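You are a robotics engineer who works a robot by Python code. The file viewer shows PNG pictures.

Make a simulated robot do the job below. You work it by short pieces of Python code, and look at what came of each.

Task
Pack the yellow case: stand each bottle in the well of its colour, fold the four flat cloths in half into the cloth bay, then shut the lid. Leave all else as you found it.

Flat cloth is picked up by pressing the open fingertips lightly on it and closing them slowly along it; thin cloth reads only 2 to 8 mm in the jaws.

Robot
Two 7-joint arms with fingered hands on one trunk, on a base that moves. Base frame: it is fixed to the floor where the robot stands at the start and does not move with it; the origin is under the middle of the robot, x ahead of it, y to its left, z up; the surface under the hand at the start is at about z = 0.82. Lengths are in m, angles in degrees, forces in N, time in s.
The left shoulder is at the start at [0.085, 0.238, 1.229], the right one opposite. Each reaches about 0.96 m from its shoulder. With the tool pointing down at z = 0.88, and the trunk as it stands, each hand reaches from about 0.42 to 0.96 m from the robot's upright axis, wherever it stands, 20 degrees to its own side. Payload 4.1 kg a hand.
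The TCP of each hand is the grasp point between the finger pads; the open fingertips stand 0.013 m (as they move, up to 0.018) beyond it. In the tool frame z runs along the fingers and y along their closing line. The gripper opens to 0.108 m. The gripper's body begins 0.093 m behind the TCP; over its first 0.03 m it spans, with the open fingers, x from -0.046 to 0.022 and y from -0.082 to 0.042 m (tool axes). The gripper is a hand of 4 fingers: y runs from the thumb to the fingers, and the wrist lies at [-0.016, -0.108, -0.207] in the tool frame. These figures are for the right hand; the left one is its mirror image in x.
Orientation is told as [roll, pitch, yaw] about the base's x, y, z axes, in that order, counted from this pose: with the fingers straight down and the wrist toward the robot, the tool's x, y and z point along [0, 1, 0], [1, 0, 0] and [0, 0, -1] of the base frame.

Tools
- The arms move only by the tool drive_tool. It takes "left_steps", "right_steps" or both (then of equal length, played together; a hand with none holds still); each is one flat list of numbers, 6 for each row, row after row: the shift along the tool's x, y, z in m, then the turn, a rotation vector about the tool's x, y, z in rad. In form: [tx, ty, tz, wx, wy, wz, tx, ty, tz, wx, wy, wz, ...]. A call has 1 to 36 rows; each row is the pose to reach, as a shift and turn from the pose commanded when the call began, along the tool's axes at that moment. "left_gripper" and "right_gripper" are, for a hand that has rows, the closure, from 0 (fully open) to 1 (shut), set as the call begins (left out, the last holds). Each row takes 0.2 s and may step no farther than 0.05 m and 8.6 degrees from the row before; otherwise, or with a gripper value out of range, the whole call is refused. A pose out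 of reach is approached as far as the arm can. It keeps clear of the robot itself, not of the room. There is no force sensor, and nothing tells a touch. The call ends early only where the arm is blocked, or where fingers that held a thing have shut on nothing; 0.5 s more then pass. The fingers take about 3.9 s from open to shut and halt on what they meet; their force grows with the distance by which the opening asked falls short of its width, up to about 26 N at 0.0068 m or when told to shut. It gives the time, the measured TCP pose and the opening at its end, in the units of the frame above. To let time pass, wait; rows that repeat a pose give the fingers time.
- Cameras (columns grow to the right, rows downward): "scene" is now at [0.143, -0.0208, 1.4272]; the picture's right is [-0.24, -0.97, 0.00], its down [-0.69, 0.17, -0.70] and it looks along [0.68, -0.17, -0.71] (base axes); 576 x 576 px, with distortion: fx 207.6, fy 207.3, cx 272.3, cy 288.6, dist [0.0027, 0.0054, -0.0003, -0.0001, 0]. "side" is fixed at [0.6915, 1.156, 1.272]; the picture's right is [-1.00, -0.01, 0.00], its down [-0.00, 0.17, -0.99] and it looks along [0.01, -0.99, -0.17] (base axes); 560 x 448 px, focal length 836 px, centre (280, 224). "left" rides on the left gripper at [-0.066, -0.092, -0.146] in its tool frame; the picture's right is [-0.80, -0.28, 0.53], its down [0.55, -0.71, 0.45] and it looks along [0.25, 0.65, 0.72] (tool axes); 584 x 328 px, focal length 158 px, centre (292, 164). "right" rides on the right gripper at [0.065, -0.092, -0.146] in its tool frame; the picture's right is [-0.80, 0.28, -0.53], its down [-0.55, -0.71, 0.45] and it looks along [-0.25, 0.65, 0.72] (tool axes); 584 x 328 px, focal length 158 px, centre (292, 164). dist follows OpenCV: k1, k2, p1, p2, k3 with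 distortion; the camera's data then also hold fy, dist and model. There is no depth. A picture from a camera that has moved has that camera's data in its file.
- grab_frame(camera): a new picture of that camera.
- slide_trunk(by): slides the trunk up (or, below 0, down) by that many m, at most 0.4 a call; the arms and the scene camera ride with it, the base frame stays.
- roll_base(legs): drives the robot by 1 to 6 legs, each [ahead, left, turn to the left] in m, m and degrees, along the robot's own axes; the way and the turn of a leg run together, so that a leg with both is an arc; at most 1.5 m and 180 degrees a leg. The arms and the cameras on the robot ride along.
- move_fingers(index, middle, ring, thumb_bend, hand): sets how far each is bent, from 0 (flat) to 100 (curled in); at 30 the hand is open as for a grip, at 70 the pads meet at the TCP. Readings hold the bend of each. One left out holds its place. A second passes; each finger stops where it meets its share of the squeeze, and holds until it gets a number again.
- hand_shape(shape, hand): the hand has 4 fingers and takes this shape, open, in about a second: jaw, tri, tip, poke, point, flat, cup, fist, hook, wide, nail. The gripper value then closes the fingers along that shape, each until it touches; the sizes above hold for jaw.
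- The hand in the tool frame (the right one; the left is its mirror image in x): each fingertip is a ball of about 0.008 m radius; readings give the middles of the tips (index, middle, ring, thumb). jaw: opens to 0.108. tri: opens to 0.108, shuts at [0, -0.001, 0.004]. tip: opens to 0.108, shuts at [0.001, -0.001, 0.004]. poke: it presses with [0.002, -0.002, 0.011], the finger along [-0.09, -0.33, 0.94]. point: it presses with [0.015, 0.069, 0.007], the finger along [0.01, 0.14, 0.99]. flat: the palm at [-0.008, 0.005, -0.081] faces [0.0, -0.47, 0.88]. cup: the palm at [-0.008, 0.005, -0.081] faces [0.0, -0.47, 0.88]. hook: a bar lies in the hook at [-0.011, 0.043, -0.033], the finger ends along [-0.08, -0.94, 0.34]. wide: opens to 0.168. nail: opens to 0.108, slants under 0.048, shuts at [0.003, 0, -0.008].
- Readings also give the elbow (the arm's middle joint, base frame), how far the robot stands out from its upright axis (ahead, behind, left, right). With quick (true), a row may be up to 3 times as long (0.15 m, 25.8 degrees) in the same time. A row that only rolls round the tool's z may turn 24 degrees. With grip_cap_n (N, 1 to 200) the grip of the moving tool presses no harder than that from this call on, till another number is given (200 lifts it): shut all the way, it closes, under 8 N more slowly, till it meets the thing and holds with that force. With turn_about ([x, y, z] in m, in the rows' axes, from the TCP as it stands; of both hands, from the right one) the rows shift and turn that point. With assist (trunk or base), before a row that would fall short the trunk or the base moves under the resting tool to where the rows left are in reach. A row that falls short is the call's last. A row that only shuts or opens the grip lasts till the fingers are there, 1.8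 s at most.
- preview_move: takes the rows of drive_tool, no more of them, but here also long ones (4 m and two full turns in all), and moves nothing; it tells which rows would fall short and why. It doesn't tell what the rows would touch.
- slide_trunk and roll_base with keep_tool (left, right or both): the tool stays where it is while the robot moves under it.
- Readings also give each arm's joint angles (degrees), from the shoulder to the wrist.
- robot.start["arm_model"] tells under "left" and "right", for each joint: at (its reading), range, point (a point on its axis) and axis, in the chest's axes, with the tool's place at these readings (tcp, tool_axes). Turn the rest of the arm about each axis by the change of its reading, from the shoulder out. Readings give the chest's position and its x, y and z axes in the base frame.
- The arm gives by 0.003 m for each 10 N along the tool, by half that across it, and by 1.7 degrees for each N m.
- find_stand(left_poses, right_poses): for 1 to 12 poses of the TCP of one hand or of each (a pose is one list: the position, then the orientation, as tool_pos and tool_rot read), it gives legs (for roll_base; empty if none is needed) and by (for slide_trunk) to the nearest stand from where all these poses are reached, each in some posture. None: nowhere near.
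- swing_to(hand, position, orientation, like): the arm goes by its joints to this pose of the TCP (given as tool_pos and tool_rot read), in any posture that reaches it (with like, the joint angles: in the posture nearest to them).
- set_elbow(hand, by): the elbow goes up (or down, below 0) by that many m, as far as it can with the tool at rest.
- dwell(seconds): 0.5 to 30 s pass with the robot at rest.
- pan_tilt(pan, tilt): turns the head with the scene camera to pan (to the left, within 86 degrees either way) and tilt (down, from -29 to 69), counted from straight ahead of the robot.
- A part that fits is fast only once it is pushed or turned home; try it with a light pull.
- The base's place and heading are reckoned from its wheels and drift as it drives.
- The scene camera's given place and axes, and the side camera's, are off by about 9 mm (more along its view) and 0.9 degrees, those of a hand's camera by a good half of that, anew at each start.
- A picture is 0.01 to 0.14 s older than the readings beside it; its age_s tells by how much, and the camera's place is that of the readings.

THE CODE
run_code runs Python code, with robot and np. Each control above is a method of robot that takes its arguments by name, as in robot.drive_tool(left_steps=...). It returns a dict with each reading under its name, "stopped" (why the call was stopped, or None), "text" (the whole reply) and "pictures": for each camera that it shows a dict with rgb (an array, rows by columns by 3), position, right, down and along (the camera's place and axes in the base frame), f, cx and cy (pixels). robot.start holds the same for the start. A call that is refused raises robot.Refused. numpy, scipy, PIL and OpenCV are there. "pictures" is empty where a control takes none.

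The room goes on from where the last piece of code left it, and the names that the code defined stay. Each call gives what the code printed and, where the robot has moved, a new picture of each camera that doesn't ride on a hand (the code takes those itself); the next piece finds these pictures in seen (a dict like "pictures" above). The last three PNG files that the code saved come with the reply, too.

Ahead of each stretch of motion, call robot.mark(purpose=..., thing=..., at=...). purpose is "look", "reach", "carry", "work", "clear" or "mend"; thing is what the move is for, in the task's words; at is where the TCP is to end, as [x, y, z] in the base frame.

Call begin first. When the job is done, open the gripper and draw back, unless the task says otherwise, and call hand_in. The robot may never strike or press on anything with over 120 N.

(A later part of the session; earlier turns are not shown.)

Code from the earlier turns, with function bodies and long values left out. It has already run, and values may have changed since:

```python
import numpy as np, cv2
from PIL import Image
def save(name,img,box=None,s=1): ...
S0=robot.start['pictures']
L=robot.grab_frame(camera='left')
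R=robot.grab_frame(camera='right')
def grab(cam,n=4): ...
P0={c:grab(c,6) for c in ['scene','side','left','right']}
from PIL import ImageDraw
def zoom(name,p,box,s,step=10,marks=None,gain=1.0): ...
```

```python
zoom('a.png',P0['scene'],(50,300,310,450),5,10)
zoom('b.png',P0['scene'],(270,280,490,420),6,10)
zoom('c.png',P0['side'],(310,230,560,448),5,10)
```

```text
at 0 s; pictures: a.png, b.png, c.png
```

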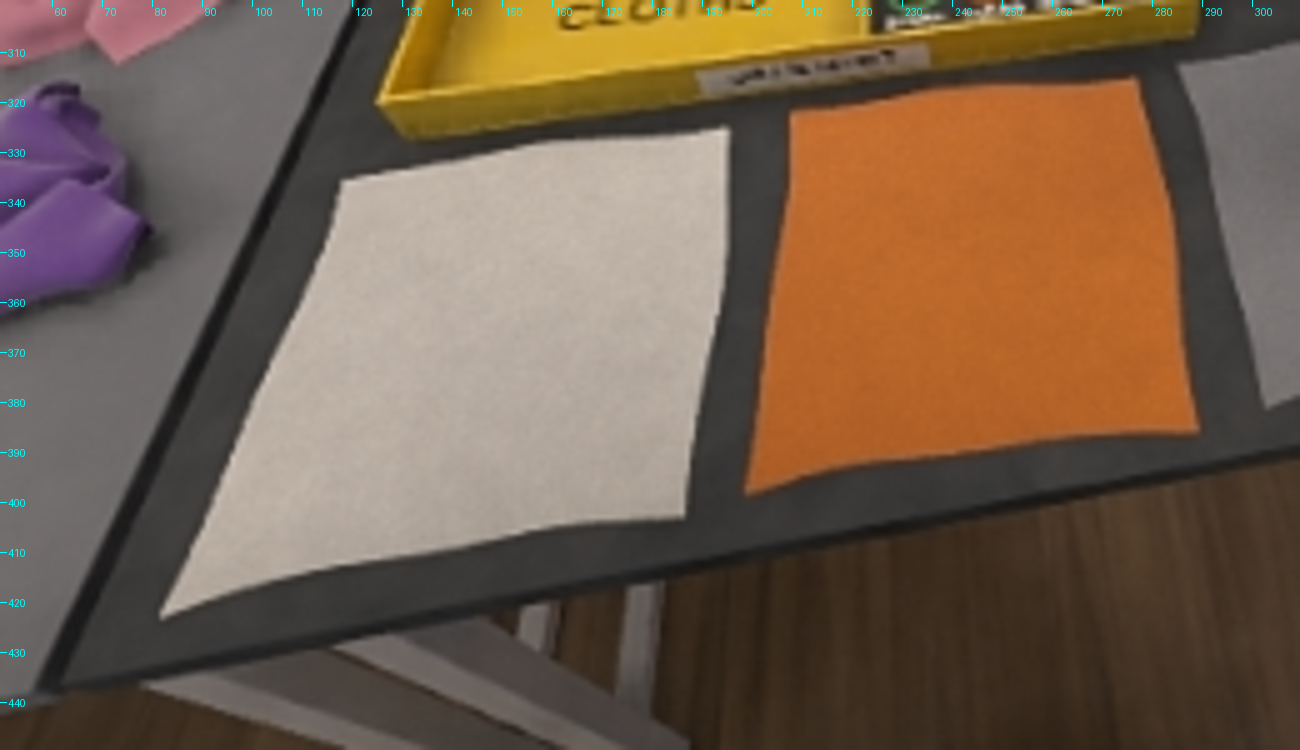

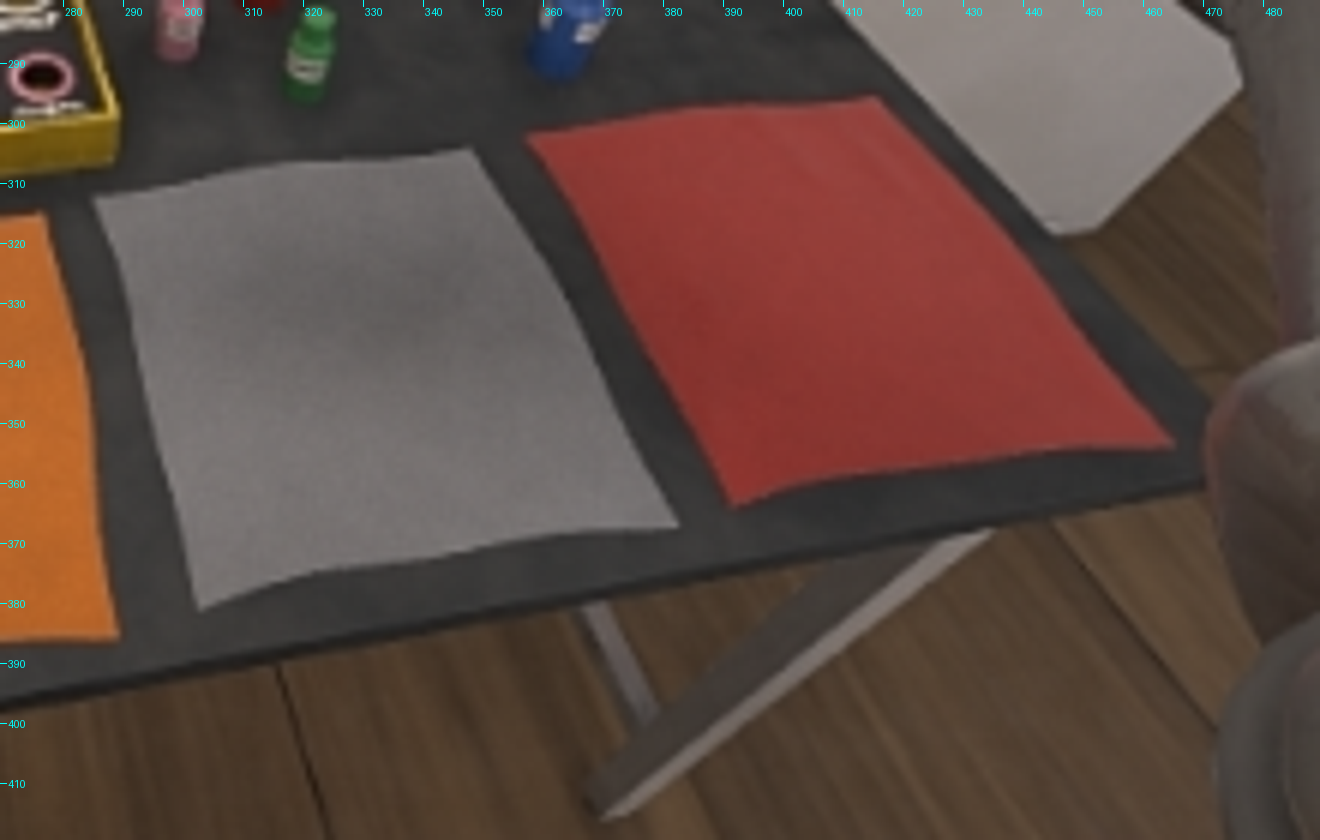

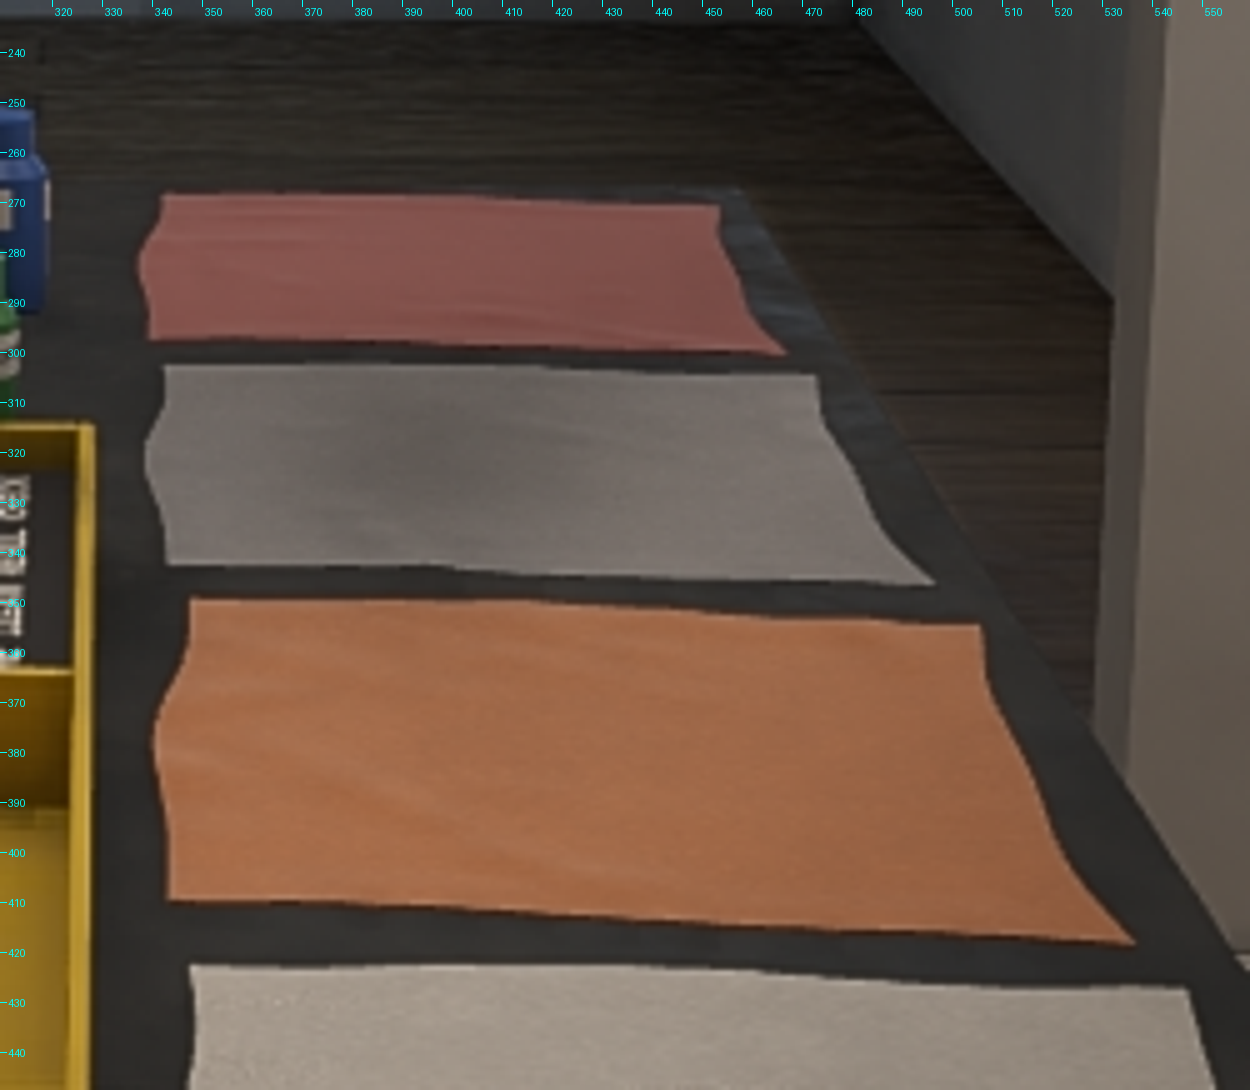

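```python
from scipy.spatial.transform import Rotation as Rot
from scipy.optimize import least_squares
def zz(box,s,d): return {k:(v[0]/s+box[0]-0.5,v[1]/s+box[1]-0.5) for k,v in d.items()}
obs={'scene':{},'side':{},'left':{},'right':{}}
obs['scene'].update(zz((110,205),7,dict(w_red=(853,544),w_yellow=(951,535),w_blue=(1047,523),w_white=(1140,512),w_green=(860,652),w_orange=(964,640),w_purple=(1066,627),w_pink=(1167,615),
 d_red=(780,222),d_yellow=(876,214),d_blue=(970,206),d_white=(1063,198),d_green=(799,330),d_orange=(890,321),d_purple=(981,313),d_pink=(1069,304),
 k_FL=(107,808),k_FR=(1259,660),k_BR=(1187,438),k_BL=(213,542),k_DB=(789,483),k_DF=(792,718),l_TL=(72,205),l_TR=(1181,113),h_L=(540,149),h_R=(771,128))))
obs['scene'].update(zz((275,225),9,dict(c_orange=(217,293),c_pink=(236,460),c_red=(369,360),c_green=(433,519),c_purple=(731,362),c_blue=(841,454),c_white=(873,175),c_yellow=(1064,297))))
obs['scene'].update(zz((50,300),5,dict(t_wFL=(341,181),t_wFR=(730,127),t_wNR=(685,518),t_wNL=(159,620),t_oFL=(790,113),t_oFR=(1138,78),t_oNR=(1200,433),t_oNL=(745,496))))
obs['scene'].update(zz((270,280),6,dict(t_gFL=(93,198),t_gFR=(472,149),t_gNR=(680,527),t_gNL=(198,611),t_rFL=(526,133),t_rFR=(877,96),t_rNR=(1177,447),t_rNL=(733,508))))
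obs['side'].update(zz((40,190),4,dict(w_white=(813,554),w_blue=(798,597),w_yellow=(783,644),w_pink=(1020,557),w_purple=(1015,600),w_orange=(1007,648),
 d_red=(400,332),d_yellow=(433,297),d_blue=(464,265),d_white=(492,236),d_green=(443,508),d_orange=(475,466),d_purple=(503,428),d_pink=(529,392),
 k_FR=(1156,500),k_BR=(705,491),k_DB=(631,689),k_DF=(1146,696),l_TR=(598,58),l_TL=(233,404),h_L=(335,236),h_R=(418,163),
 c_white=(728,200),c_yellow=(932,188),c_purple=(921,279),c_blue=(1081,250),c_red=(865,332),c_green=(1063,364),c_pink=(943,403),c_orange=(686,384))))
obs['side'].update(zz((310,230),5,dict(t_rFR=(162,194),t_rNR=(720,206),t_rFL=(149,339),t_rNL=(788,354),t_gFR=(164,365),t_gNR=(817,375),t_gFL=(166,564),t_gNL=(937,584),t_oFR=(190,599),t_oNR=(981,625),t_oFL=(168,899),t_oNL=(1138,945),t_wFR=(189,965),t_wNR=(1188,988))))
obs['right'].update(zz((60,70),5,dict(w_red=(555,287),w_yellow=(669,364),w_blue=(776,437),w_white=(876,503),w_green=(367,404),w_orange=(510,491),w_purple=(642,570),w_pink=(765,645),
 d_blue=(968,80),d_white=(1063,159),d_green=(716,44),d_orange=(816,121),d_purple=(908,193),d_pink=(997,261),k_FR=(765,806),k_BR=(998,466),k_DB=(566,172),k_DF=(95,411),l_TR=(1226,186),t_oFR=(567,834),t_gFL=(657,858))))
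obs['right'].update(zz((230,150),7,dict(c_orange=(441,167),c_pink=(264,381),c_white=(1051,540),c_purple=(811,659),c_yellow=(1123,835),c_blue=(835,917),t_gFR=(429,1016),t_rFL=(524,1041))))
obs['left'].update(zz((320,0),5,dict(w_red=(575,494),w_yellow=(695,425),w_blue=(827,350),w_white=(968,266),w_green=(724,585),w_orange=(870,509),w_purple=(1032,425),w_pink=(1211,332),
 d_red=(366,195),d_yellow=(477,114),d_green=(390,319),d_orange=(493,249),d_purple=(602,174),d_pink=(722,92),k_FL=(76,1013),k_BR=(960,151),k_DB=(446,478),k_DF=(748,680),t_wFL=(67,1101),t_wFR=(540,889),t_oFL=(626,837),h_L=(128,251),h_R=(374,60))))
CORR={c:np.zeros(6) for c in obs}   # correction in the camera's own axes
def campose(p,corr):
    Rm=np.array([p['right'],p['down'],p['along']]).T
    U,_,Vt=np.linalg.svd(Rm);Rm=U@Vt
    return p['position']+Rm@corr[:3], Rm@Rot.from_rotvec(corr[3:]).as_matrix()
def proj(p,X,corr):
    t,Rm=campose(p,corr); q=(np.atleast_2d(X)-t)@Rm
    x=q[:,0]/q[:,2];y=q[:,1]/q[:,2]
    if 'dist' in p:
        k1,k2,p1,p2,k3=p['dist'];r2=x*x+y*y;g=1+k1*r2+k2*r2**2+k3*r2**3
        x,y=x*g+2*p1*x*y+p2*(r2+2*x*x), y*g+p1*(r2+2*y*y)+2*p2*x*y
    return np.stack([p['f']*x+p['cx']-0.5,p.get('fy',p['f'])*y+p['cy']-0.5],1)
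def ray(p,uv,corr):
    t,Rm=campose(p,corr)
    x=(uv[0]+0.5-p['cx'])/p['f'];y=(uv[1]+0.5-p['cy'])/p.get('fy',p['f'])
    if 'dist' in p:
        x,y=cv2.undistortPoints(np.array([[[x,y]]],float),np.eye(3),np.array(p['dist'],float))[0,0]
    d=Rm@np.array([x,y,1]);return t,d/np.linalg.norm(d)
def onz(p,uv,z,corr):
    t,d=ray(p,uv,corr);return t+d*(z-t[2])/d[2]
def tri(rays):
    A=np.zeros((3,3));b=np.zeros(3)
    for t,d in rays:
        M=np.eye(3)-np.outer(d,d);A+=M;b+=M@t
    return np.linalg.solve(A,b)
views=[(c,P0[c],obs[c]) for c in obs]
def BA(views,X0=None,verbose=True,extra=None):
    names=sorted({k for _,_,o in views for k in o})
    cams=['scene','side','left','right']
    init=[]
    for n in names:
        rs=[ray(p,o[n],CORR[c]) for c,p,o in views if n in o]
        if len(rs)>1: init.append(tri(rs))
        else:
            t,d=rs[0]; init.append(t+d*((0.82 if n[0]=='t' else 0.866)-t[2])/d[2])
    idx={n:i for i,n in enumerate(names)}
    def f(v):
        C={c:v[6*i:6*i+6] for i,c in enumerate(cams)};X=v[24:].reshape(-1,3);r=[]
        for c in cams:
            sp,sr=(0.006,0.009) if c in('scene','side') else (0.003,0.005)
            r+=list(C[c][:3]/sp)+list(C[c][3:]/sr)
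        for c,p,o in views:
            ks=list(o);e=proj(p,X[[idx[k] for k in ks]],C[c])-np.array([o[k] for k in ks])
            r+=list((e/(0.5 if c=='side' else 0.3)).ravel())
        for grp,sg in (('t_',0.0007),('w_',0.0003),('k_',0.001)):
            z=np.array([X[idx[n],2] for n in names if n.startswith(grp)]); r+=list((z-z.mean())/sg)
        if extra: r+=list(extra(C,X,idx))
        return np.array(r)
    v0=np.concatenate([CORR[c] for c in cams]+[np.ravel(init)])
    s=least_squares(f,v0,loss='soft_l1')
    C={c:s.x[6*i:6*i+6] for i,c in enumerate(cams)};X={n:s.x[24:].reshape(-1,3)[i] for n,i in idx.items()}
    if verbose:
        for c in cams: print(c,np.round(C[c][:3]*1000,1),np.round(np.degrees(C[c][3:]),2))
        for c,p,o in views:
            e={k:proj(p,X[k],C[c])[0]-o[k] for k in o};print(c,'rms',np.sqrt(np.mean([v@v for v in e.values()])).round(2),[(k,v.round(1)) for k,v in e.items() if np.linalg.norm(v)>0.9])
    return C,X
CORR,X=BA(views)
np.set_printoptions(precision=4,suppress=True,linewidth=160)
for k,v in X.items(): print(k,v)
```

```text
scene [-2.1  2.4 -9.7] [ 0.46  0.11 -0.49]
side [ 1.4 -0.3  4.1] [-0.58  0.41  0.22]
left [-2.1 -0.9  3.5] [-0.29 -0.7  -0.37]
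right [ 0.8  1.9 -0.3] [-0.03  0.23  0.09]
scene rms 0.2 []
side rms 0.36 [('k_DF', array([-1.2,  0.2]))]
left rms 0.17 []
right rms 0.17 []
c_blue [ 0.632  -0.5197  0.9077]
c_green [ 0.6465 -0.3414  0.893 ]
c_orange [ 0.8164 -0.3038  0.8935]
c_pink [ 0.7012 -0.2723  0.8929]
c_purple [ 0.7142 -0.5182  0.8932]
c_red [ 0.7375 -0.3469  0.9069]
c_white [ 0.822  -0.6539  0.9068]
c_yellow [ 0.7099 -0.6838  0.9073]
d_blue [ 0.8834 -0.1003  0.9939]
d_green [0.8766 0.0074 0.929 ]
d_orange [ 0.8732 -0.0464  0.9293]
d_pink [ 0.8668 -0.1532  0.9298]
d_purple [ 0.87   -0.0995  0.9294]
d_red [0.89   0.0066 0.9936]
d_white [ 0.8801 -0.1538  0.994 ]
d_yellow [ 0.8868 -0.047   0.9936]
h_L [0.8895 0.1223 1.0526]
h_R [0.8824 0.0034 1.053 ]
k_BL [0.8298 0.343  0.8696]
k_BR [ 0.8016 -0.2122  0.8695]
k_DB [0.8095 0.0277 0.8691]
k_DF [0.6299 0.0381 0.8695]
k_FL [0.6441 0.353  0.8699]
k_FR [ 0.6118 -0.2015  0.8698]
l_TL [0.8745 0.3389 1.0554]
l_TR [ 0.8432 -0.2147  1.0565]
t_gFL [ 0.588  -0.1801  0.8274]
t_gFR [ 0.5716 -0.4278  0.827 ]
t_gNL [ 0.3374 -0.1602  0.8272]
t_gNR [ 0.3212 -0.4079  0.8274]
t_oFL [0.6085 0.0985 0.8273]
t_oFR [ 0.5833 -0.1482  0.8269]
t_oNL [0.3583 0.1268 0.8267]
t_oNR [ 0.3335 -0.1203  0.8271]
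t_rFL [ 0.5752 -0.4668  0.827 ]
t_rFR [ 0.5521 -0.7131  0.8273]
t_rNL [ 0.3245 -0.4404  0.8271]
t_rNR [ 0.3016 -0.6871  0.8272]
t_wFL [0.6196 0.3882 0.8271]
t_wFR [0.6058 0.1393 0.8269]
t_wNL [0.3682 0.4041 0.8271]
t_wNR [0.3545 0.1568 0.8275]
w_blue [ 0.7561 -0.1161  0.8556]
w_green [0.6776 0.001  0.8557]
w_orange [ 0.6746 -0.055   0.8556]
w_pink [ 0.6683 -0.1672  0.8556]
w_purple [ 0.6714 -0.111   0.8556]
w_red [ 0.7626 -0.0041  0.8557]
w_white [ 0.7535 -0.1718  0.8556]
w_yellow [ 0.7596 -0.06    0.8556]
at 0 s; pictures: none, as the robot has not moved
```

```python
def ortho(p,corr,xr,yr,z,res=0.0005):
    xs=np.arange(xr[1],xr[0],-res);ys=np.arange(yr[1],yr[0],-res)
    G=np.stack(np.meshgrid(xs,ys,indexing='ij'),-1).reshape(-1,2)
    uv=proj(p,np.c_[G,np.full(len(G),z)],corr).reshape(len(xs),len(ys),2).astype(np.float32)
    return cv2.remap(p['rgb'],uv[...,0],uv[...,1],cv2.INTER_CUBIC)
def orthosave(name,p,corr,xr,yr,z,res=0.0005,step=0.02,gain=1.0,circles=(),polys=()):
    img=np.clip(ortho(p,corr,xr,yr,z,res)*float(gain),0,255).astype(np.uint8)
    im=Image.fromarray(img);d=ImageDraw.Draw(im)
    for x in np.arange(np.ceil(xr[0]/step)*step,xr[1],step):
        Y=(xr[1]-x)/res;d.line([0,Y,8,Y],fill=(0,255,255));d.text((10,Y-5),'%.2f'%x,fill=(0,255,255))
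    for y in np.arange(np.ceil(yr[0]/step)*step,yr[1],step):
        Xp=(yr[1]-y)/res;d.line([Xp,0,Xp,8],fill=(0,255,255));d.text((Xp-10,10),'%.2f'%y,fill=(0,255,255))
    for c,r in circles:
        a=(yr[1]-c[1])/res;b=(xr[1]-c[0])/res;d.ellipse([a-r/res,b-r/res,a+r/res,b+r/res],outline=(0,255,0))
    for pl in polys:
        d.line([((yr[1]-c[1])/res,(xr[1]-c[0])/res) for c in list(pl)+[pl[0]]],fill=(0,255,0))
    im.save(name);return im
big=['red','yellow','blue','white'];small=['green','orange','purple','pink']
orthosave('a.png',P0['right'],CORR['right'],(0.6,0.83),(-0.22,0.05),0.8556,0.00025,gain=1.5,circles=[(X['w_'+c],0.021) for c in big]+[(X['w_'+c],0.016) for c in small])
zoom('b.png',P0['side'],(200,228,330,365),9,10,gain=1.3)
orthosave('c.png',P0['scene'],CORR['scene'],(0.2,1.0),(-0.8,0.55),0.826,0.001,0.05)
for uv in [(372,413),(160,460),(183,455),(240,464),(283,451),(313,473),(215,500)]: print(uv,onz(P0['scene'],uv,0,CORR['scene']),onz(P0['scene'],uv,0.25,CORR['scene']))
```

```text
(372, 413) [ 0.3391 -0.7063  0.    ] [ 0.3035 -0.5859  0.25  ]
(160, 460) [0.4036 0.515  0.    ] [0.3567 0.4222 0.25  ]
(183, 455) [0.3962 0.3989 0.    ] [0.3506 0.3263 0.25  ]
(240, 464) [0.2878 0.1062 0.    ] [0.2611 0.0847 0.25  ]
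(283, 451) [ 0.2871 -0.1285  0.    ] [ 0.2606 -0.109   0.25  ]
(313, 473) [ 0.1661 -0.2549  0.    ] [ 0.1607 -0.2133  0.25  ]
(215, 500) [0.1859 0.2385 0.    ] [0.177  0.1939 0.25  ]
at 0 s; pictures: a.png, b.png, c.png
```

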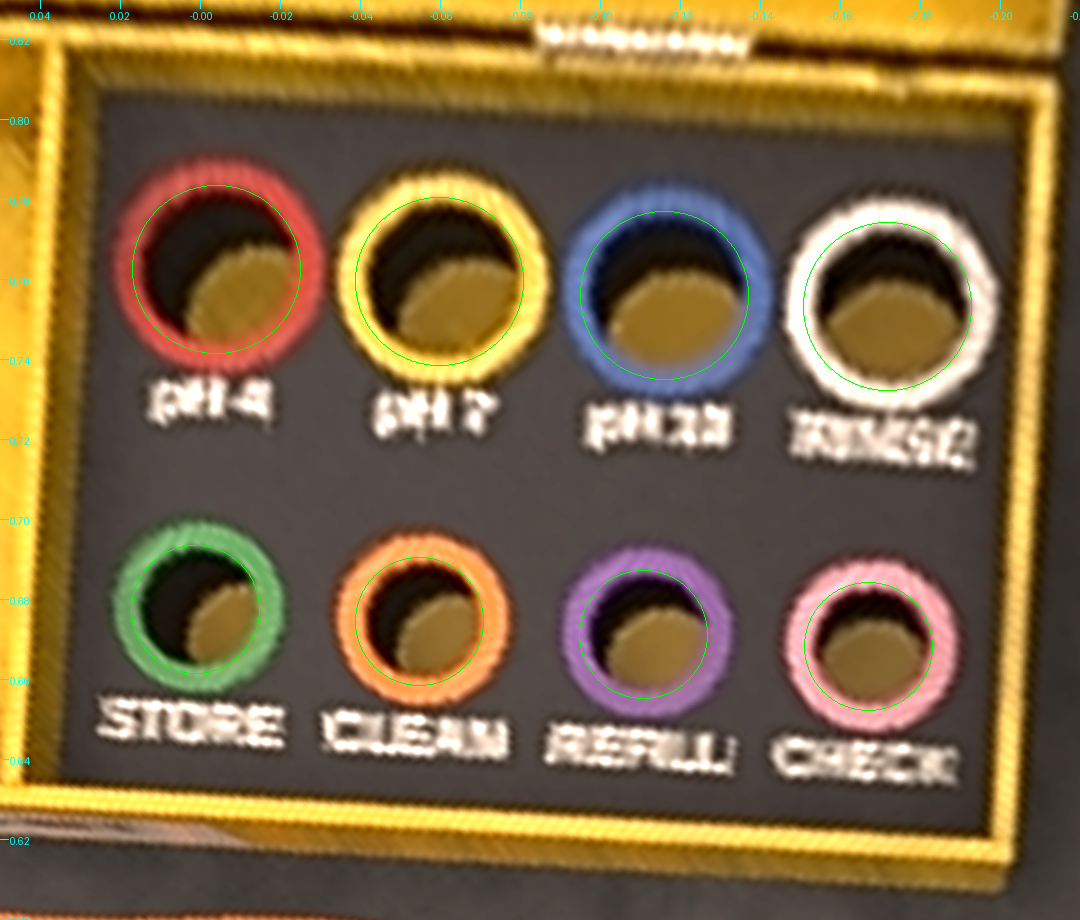

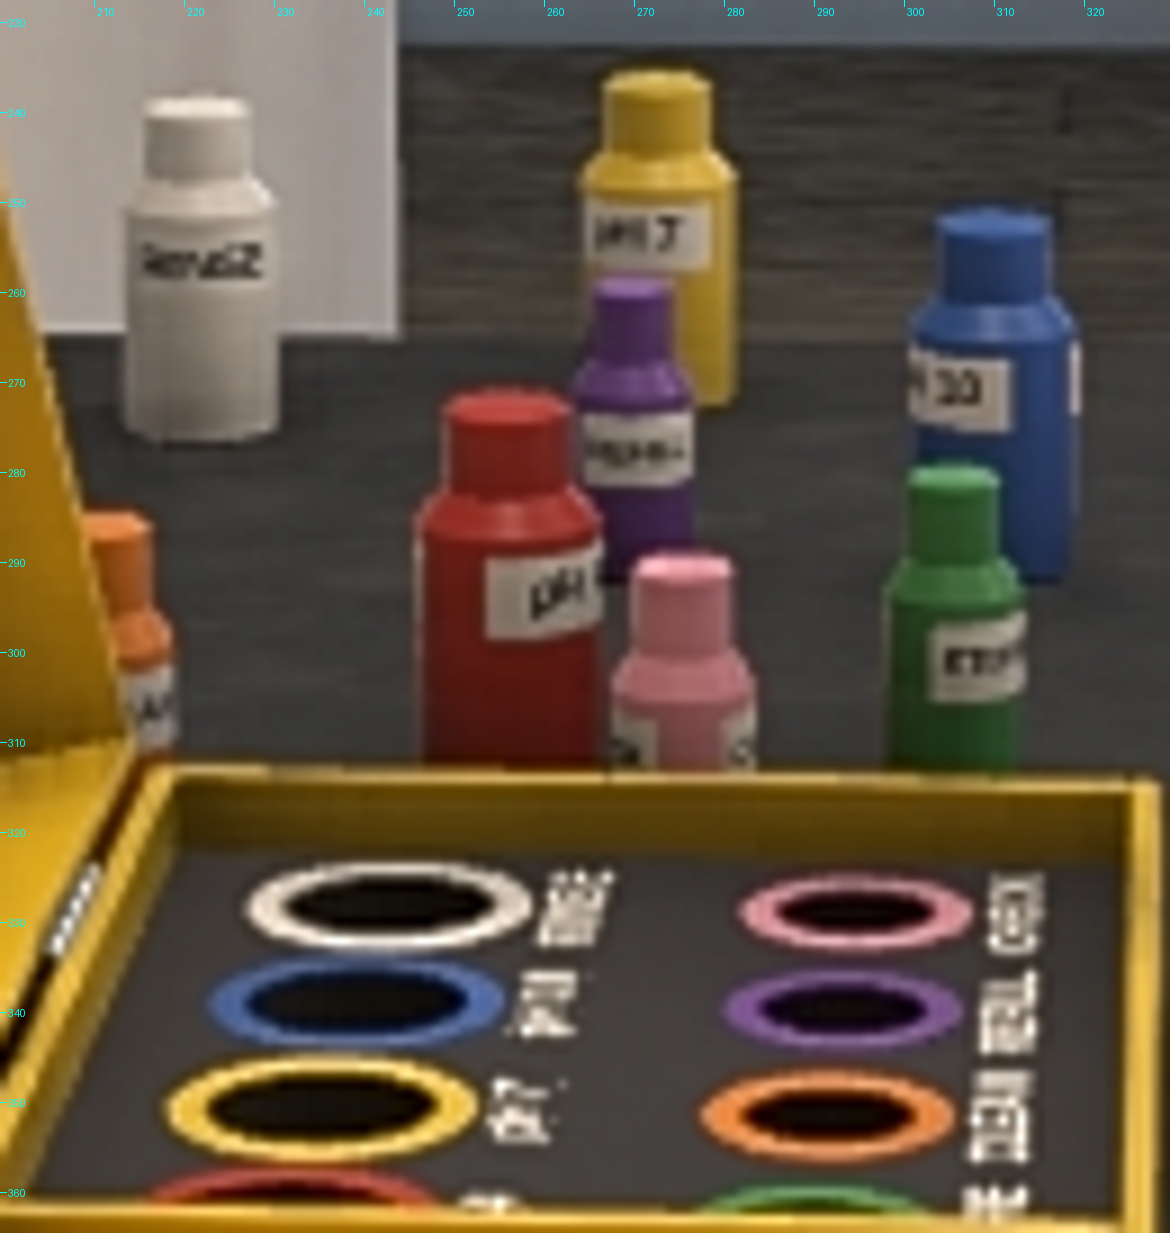

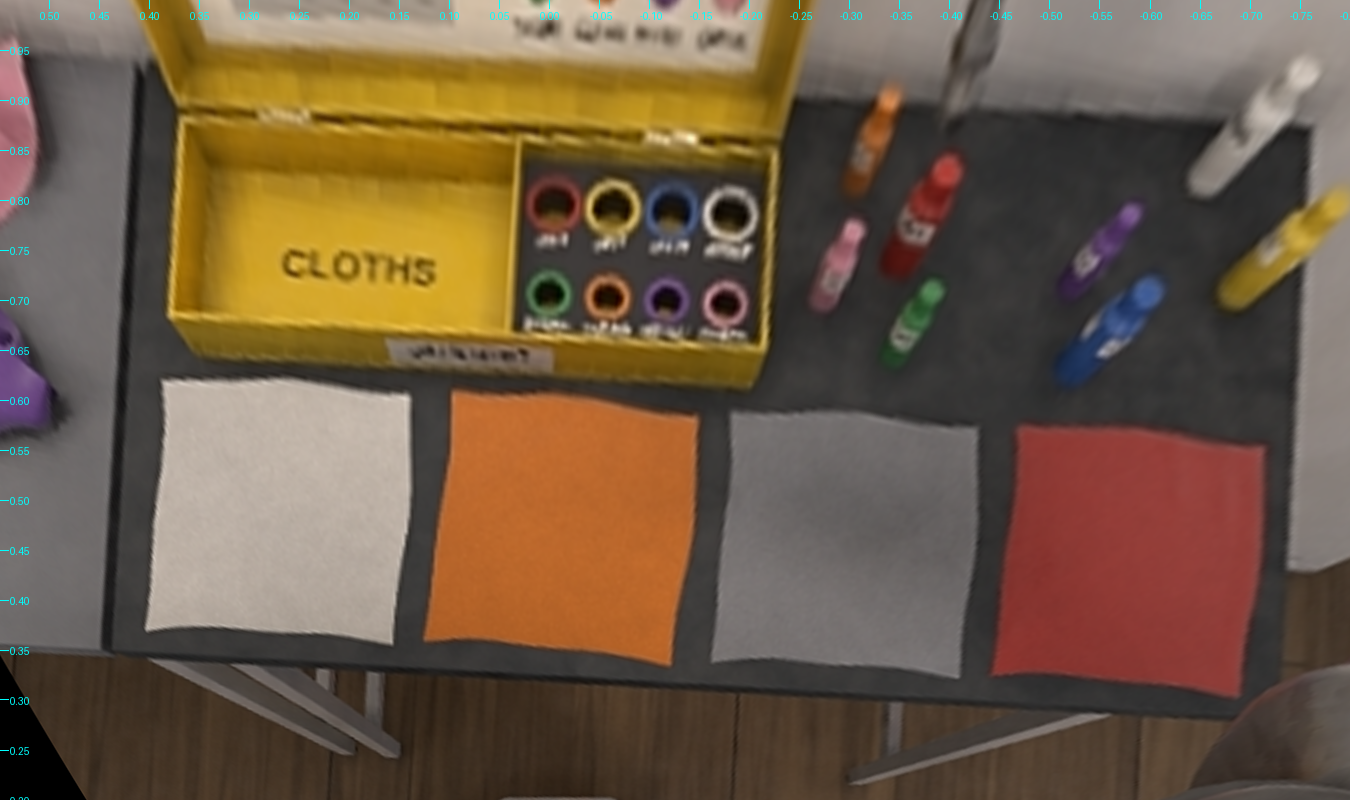

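```python
from scipy.spatial.transform import Slerp
R0=np.array([[0,1,0],[1,0,0],[0,0,-1]],float).T
def RM(rpy): return Rot.from_euler('xyz',rpy,degrees=True).as_matrix()@R0
def RPY(Rm): return Rot.from_matrix(Rm@R0.T).as_euler('xyz',degrees=True)
st=robot.start
CMD={h:(np.array(st[h+'_tool_pos']),RM(st[h+'_tool_rot'])) for h in ('left','right')}
def rows_of(h,poses):
    p0,Q0=CMD[h];out=[]
    for p,Q in poses:
        out+=list(Q0.T@(np.array(p)-p0))+list(Rot.from_matrix(Q0.T@Q).as_rotvec())
    return [float(v) for v in out]
def prev(**kw):
    r=robot.preview_move(**{h+'_steps':rows_of(h,[(p,RM(o)) for p,o in v]) for h,v in kw.items()}); return r['text']
for c,yaw in [('white',0),('white',-25),('yellow',0),('yellow',-30),('orange',0),('blue',0)]:
    p=X['c_'+c]; print(c,yaw,prev(right=[(p+[0,0,0.06],[0,0,yaw]),(p+[0,0,-0.012],[0,0,yaw])]))
for c in ['red','green','white']:
    p=X['w_'+c]; print(c,prev(right=[(p+[0,0,0.12],[0,0,0]),(p+[0,0,0.03],[0,0,0])]))
print(prev(right=[([0.47,-0.106,0.9],[0,0,0]),([0.465,-0.106,0.835],[0,0,0])],left=[([0.48,0.084,0.9],[0,0,0]),([0.48,0.084,0.835],[0,0,0])]))
print(prev(right=[([0.47,-0.39,0.9],[0,0,0]),([0.45,-0.39,0.835],[0,0,0])],left=[([0.48,-0.2,0.9],[0,0,0]),([0.46,-0.2,0.835],[0,0,0])]))
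zoom('a.png',P0['scene'],(270,180,400,240),8)
zoom('b.png',P0['right'],(290,70,380,140),10)
zoom('c.png',P0['side'],(130,130,220,230),8)
```

```text
white 0 right hand would fall short: row 1, 2 (row 1: joint 7 at its end (1 is at the shoulder); short by 0.206 m and 0.0 degrees; no clear posture reaches the last pose from here; it does with the base 0.071 m ahead and -0.071 to the left; with assist the robot looks for a place from which the rows are in reach)
right fingertips at the last pose, as now bent (base frame): [[0.882, -0.645, 0.891], [0.883, -0.664, 0.891], [0.883, -0.682, 0.895], [0.76, -0.661, 0.893]]
white -25 right hand would fall short: row 1, 2 (row 1: joint 7 at its end (1 is at the shoulder); short by 0.077 m and 5.0 degrees; no clear posture reaches the last pose from here; it does with the base 0.1 m ahead and 0.0 to the left; with assist the robot looks for a place from which the rows are in reach)
right fingertips at the last pose, as now bent (base frame): [[0.88, -0.672, 0.891], [0.873, -0.689, 0.891], [0.865, -0.706, 0.895], [0.763, -0.635, 0.893]]
yellow 0 right hand would fall short: row 1, 2 (row 1: joint 7 at its end (1 is at the shoulder); short by 0.19 m and 0.0 degrees; another posture of the arm reaches the last pose; with assist the robot looks for a place from which the rows are in reach)
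right fingertips at the last pose, as now bent (base frame): [[0.77, -0.675, 0.892], [0.771, -0.694, 0.892], [0.771, -0.712, 0.896], [0.648, -0.691, 0.894]]
yellow -30 every row is in reach
right fingertips at the last pose, as now bent (base frame): [[0.766, -0.707, 0.892], [0.758, -0.724, 0.892], [0.749, -0.739, 0.896], [0.653, -0.66, 0.894]]
orange 0 every row is in reach
right fingertips at the last pose, as now bent (base frame): [[0.876, -0.295, 0.878], [0.877, -0.314, 0.878], [0.877, -0.332, 0.882], [0.754, -0.311, 0.88]]
blue 0 every row is in reach
right fingertips at the last pose, as now bent (base frame): [[0.692, -0.511, 0.892], [0.693, -0.53, 0.892], [0.693, -0.548, 0.896], [0.57, -0.527, 0.894]]
red every row is in reach
right fingertips at the last pose, as now bent (base frame): [[0.822, 0.005, 0.883], [0.823, -0.014, 0.883], [0.823, -0.032, 0.887], [0.7, -0.011, 0.885]]
green every row is in reach
right fingertips at the last pose, as now bent (base frame): [[0.737, 0.01, 0.883], [0.738, -0.009, 0.883], [0.738, -0.027, 0.887], [0.615, -0.006, 0.885]]
white every row is in reach
right fingertips at the last pose, as now bent (base frame): [[0.813, -0.163, 0.883], [0.814, -0.182, 0.883], [0.814, -0.2, 0.887], [0.691, -0.179, 0.885]]
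every row is in reach
left fingertips at the last pose, as now bent (base frame): [[0.54, 0.075, 0.832], [0.54, 0.094, 0.832], [0.541, 0.112, 0.836], [0.418, 0.091, 0.834]]
right fingertips at the last pose, as now bent (base frame): [[0.525, -0.097, 0.832], [0.526, -0.116, 0.832], [0.526, -0.134, 0.836], [0.403, -0.113, 0.834]]
every row is in reach
left fingertips at the last pose, as now bent (base frame): [[0.52, -0.209, 0.832], [0.52, -0.19, 0.832], [0.521, -0.172, 0.836], [0.398, -0.193, 0.833]]
right fingertips at the last pose, as now bent (base frame): [[0.51, -0.381, 0.832], [0.511, -0.4, 0.832], [0.511, -0.418, 0.836], [0.388, -0.397, 0.834]]
at 0 s; pictures: scene, side, a.png, b.png, c.png
```

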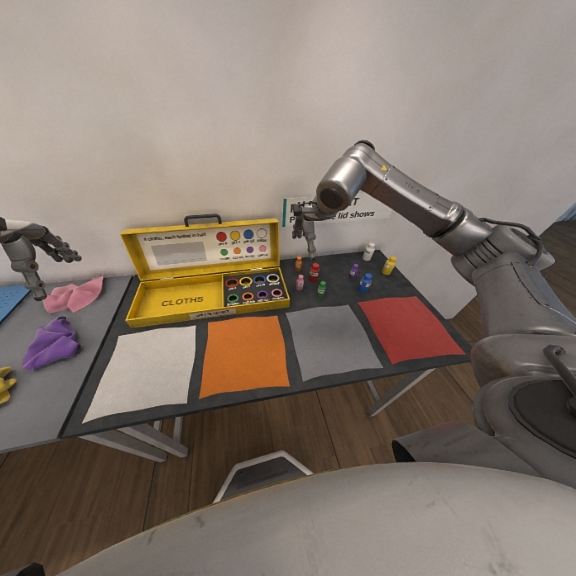

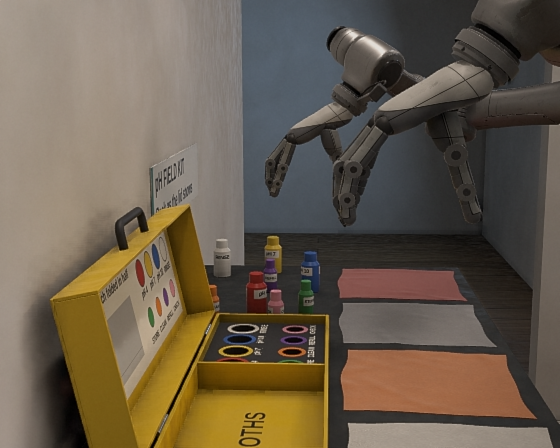

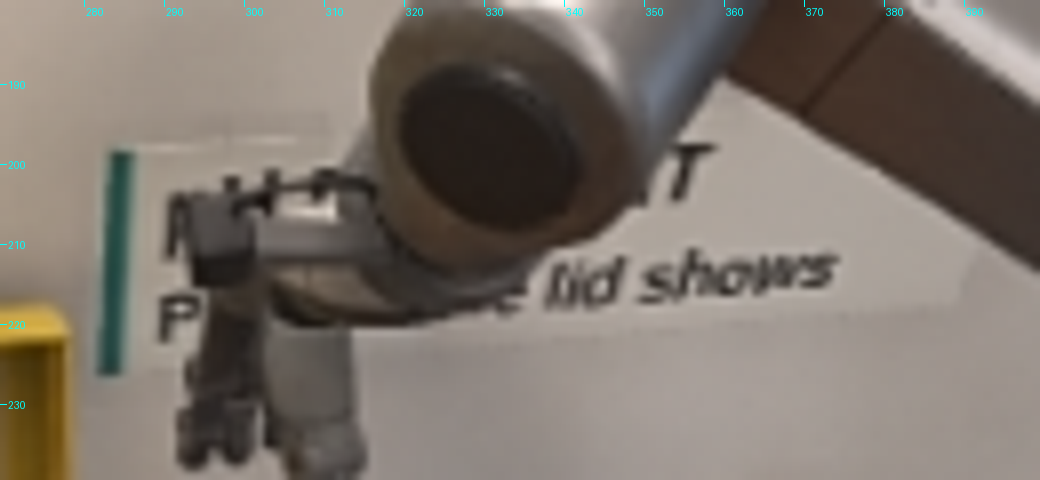

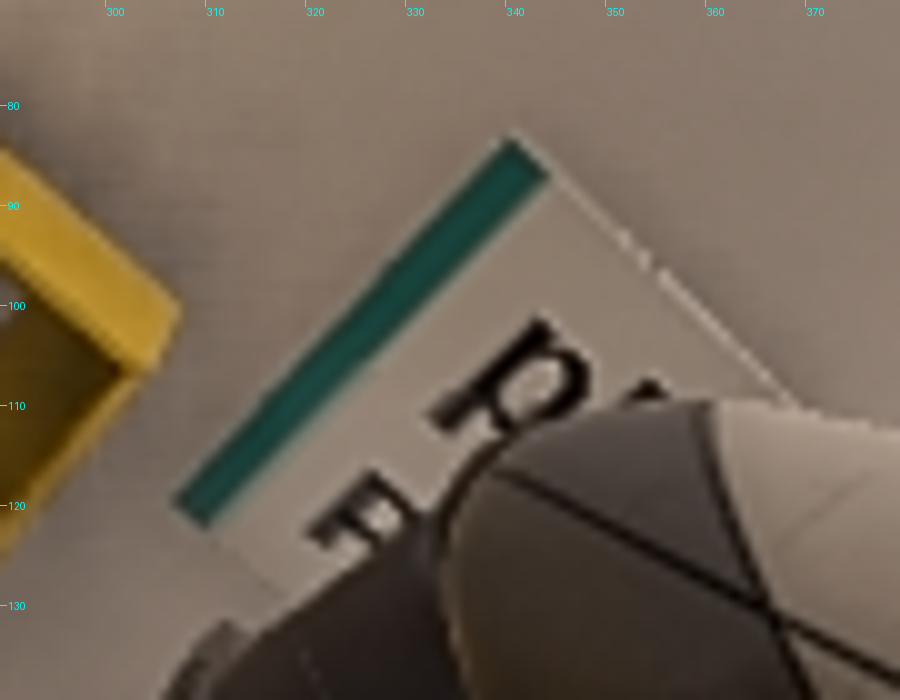

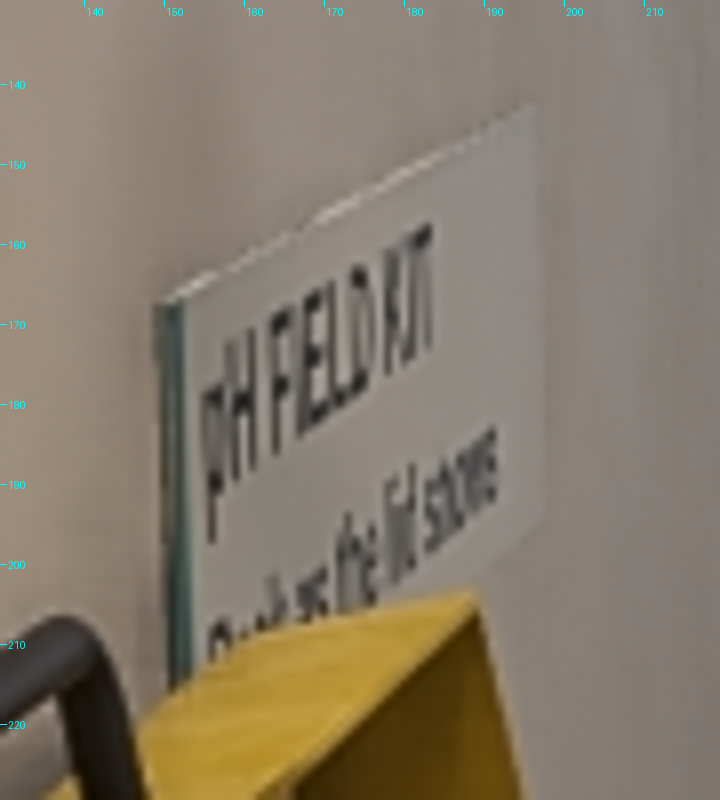

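```python
def zp(box,s,X_,Y_): return (X_/s+box[0]-0.5,Y_/s+box[1]-0.5)
def T(*a): return tri([ray(P0[c],uv,CORR[c]) for c,uv in a])
print('sign TL',T(('scene',zp((270,180),8,122,152)),('right',zp((290,70),10,530,158)),('side',zp((130,130),8,175,303))))
print('sign BL',T(('scene',zp((270,180),8,109,376)),('right',zp((290,70),10,190,515))))
print('T top',T(('scene',zp((270,180),8,712,146)),('side',zp((130,130),8,432,227))))
print('shows',T(('scene',zp((270,180),8,835,262)),('side',zp((130,130),8,497,435))))
AM=robot.start['arm_model']
CH=(np.array(st['chest position']),np.array(st['chest axes']).T)
def fk(h,q,ch=None):
    ch=ch or CH;m=AM[h];Rm=np.eye(3);t=np.zeros(3);pts=[]
    for i in range(7):
        a=np.array(m['axis'][i]);a=a/np.linalg.norm(a);p=np.array(m['point'][i])
        pts.append(Rm@p+t)
        Ri=Rot.from_rotvec(a*np.radians(q[i]-m['at'][i])).as_matrix()
        t=t+Rm@(p-Ri@p);Rm=Rm@Ri
    P=Rm@np.array(m['tcp'])+t;Q=Rm@np.array(m['tool_axes']).T
    return ch[0]+ch[1]@P,ch[1]@Q,[ch[0]+ch[1]@p for p in pts]
print(fk('right',st['right_joint angles'])[:2])
for yaw in (-35,-42,-50):
  for pitch in (0,):
    p=X['c_white']; print(yaw,prev(right=[([0.72,-0.5,0.99],[0,0,-25]),(p+[-0.02,0.02,0.05],[0,pitch,yaw]),(p+[0,0,-0.008],[0,pitch,yaw]),(p+[0,0,0.02],[0,pitch,yaw])]))
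print(robot.find_stand(right_poses=[list(X['c_white']+[0,0,0.05])+[0,0,-35],list(X['c_white'])+[0,0,-35],list(X['w_red']+[0,0,0.05])+[0,0,0]])['text'])
```

```text
sign TL [ 0.9096 -0.2553  1.112 ]
sign BL [ 0.9209 -0.2579  0.9883]
T top [ 0.8909 -0.5638  1.0963]
shows [ 0.8851 -0.6577  1.0291]
(array([ 0.6391, -0.2407,  1.0764]), array([[-0.0007,  1.    ,  0.0061],
       [ 1.    ,  0.0007, -0.0008],
       [-0.0009,  0.0061, -1.    ]]))
-35 right hand would fall short: row 3, 4 (row 3: joint 7 at its end (1 is at the shoulder); short by 0.055 m and 0.0 degrees; no clear posture reaches the last pose from here; it does with the base 0.1 m ahead and 0.0 to the left; it does with the tool turned by [-17.0, -25.0, 0.0] degrees about the base axes; with assist the robot looks for a place from which the rows are in reach)
right fingertips at the last pose, as now bent (base frame): [[0.876, -0.682, 0.923], [0.866, -0.698, 0.923], [0.856, -0.713, 0.927], [0.767, -0.625, 0.925]]
-42 right hand would fall short: row 3, 4 (row 3: joint 4 at its end (1 is at the shoulder); short by 0.051 m and 0.0 degrees; no clear posture reaches the last pose from here; it does with the base 0.1 m ahead and 0.0 to the left; it does with the tool turned by [-20.0, -22.0, 0.0] degrees about the base axes; with assist the robot looks for a place from which the rows are in reach)
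right fingertips at the last pose, as now bent (base frame): [[0.872, -0.688, 0.923], [0.86, -0.703, 0.923], [0.848, -0.716, 0.927], [0.771, -0.618, 0.925]]
-50 right hand would fall short: row 3, 4 (row 3: joint 5 at its end (1 is at the shoulder); short by 0.053 m and 0.0 degrees; no clear posture reaches the last pose from here; it does with the base 0.1 m ahead and 0.0 to the left; it does with the tool turned by [-3.0, -30.0, 0.0] degrees about the base axes; with assist the robot looks for a place from which the rows are in reach)
right fingertips at the last pose, as now bent (base frame): [[0.867, -0.695, 0.923], [0.853, -0.708, 0.923], [0.839, -0.72, 0.927], [0.776, -0.612, 0.925]]
legs: [[0.15, -0.075, 0.0]]
by: 0.0
at 0 s; pictures: scene, side
```

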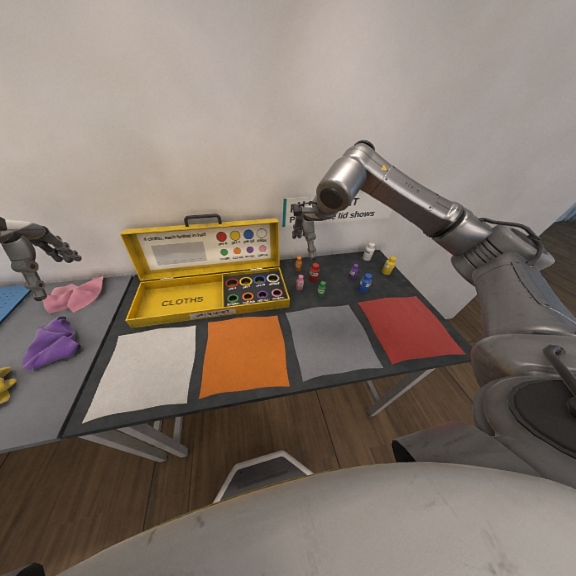

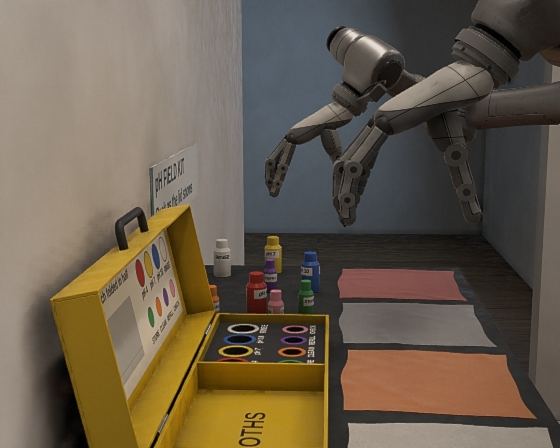

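```python
def tips(r,h): return np.array(r[h+'_tool_pos'])+np.array(r[h+'_fingertips'])@RM(r[h+'_tool_rot']).T
def overlay(name,p,corr,box,s,balls=(),lines=(),gain=1.3,step=10):
    zoom(name,p,box,s,step,gain=gain);im=Image.open(name);d=ImageDraw.Draw(im)
    t,Rm=campose(p,corr)
    cv=lambda uv:[((u-box[0]+0.5)*s,(v-box[1]+0.5)*s) for u,v in uv]
    lines=list(lines)
    for c,r in balls:
        n=(c-t)/np.linalg.norm(c-t);a=np.cross(n,[0.3,0.2,1]);a/=np.linalg.norm(a);b=np.cross(n,a)
        th=np.linspace(0,2*np.pi,40)[:,None];lines.append(c+r*(np.cos(th)*a+np.sin(th)*b))
    for l in lines: d.line(cv(proj(p,np.array(l),corr)),fill=(0,255,0))
    im.save(name)
bl=[(c,0.008) for h in ('left','right') for c in tips(st,h)]
overlay('a.png',P0['side'],CORR['side'],(250,130,500,240),5,bl,gain=1.8)
overlay('b.png',P0['right'],CORR['right'],(250,120,350,280),7,bl[4:],gain=1.8)
overlay('c.png',P0['scene'],CORR['scene'],(270,200,340,270),12,bl[4:],gain=1.3)
```

```text
at 0 s; pictures: a.png, b.png, c.png
```

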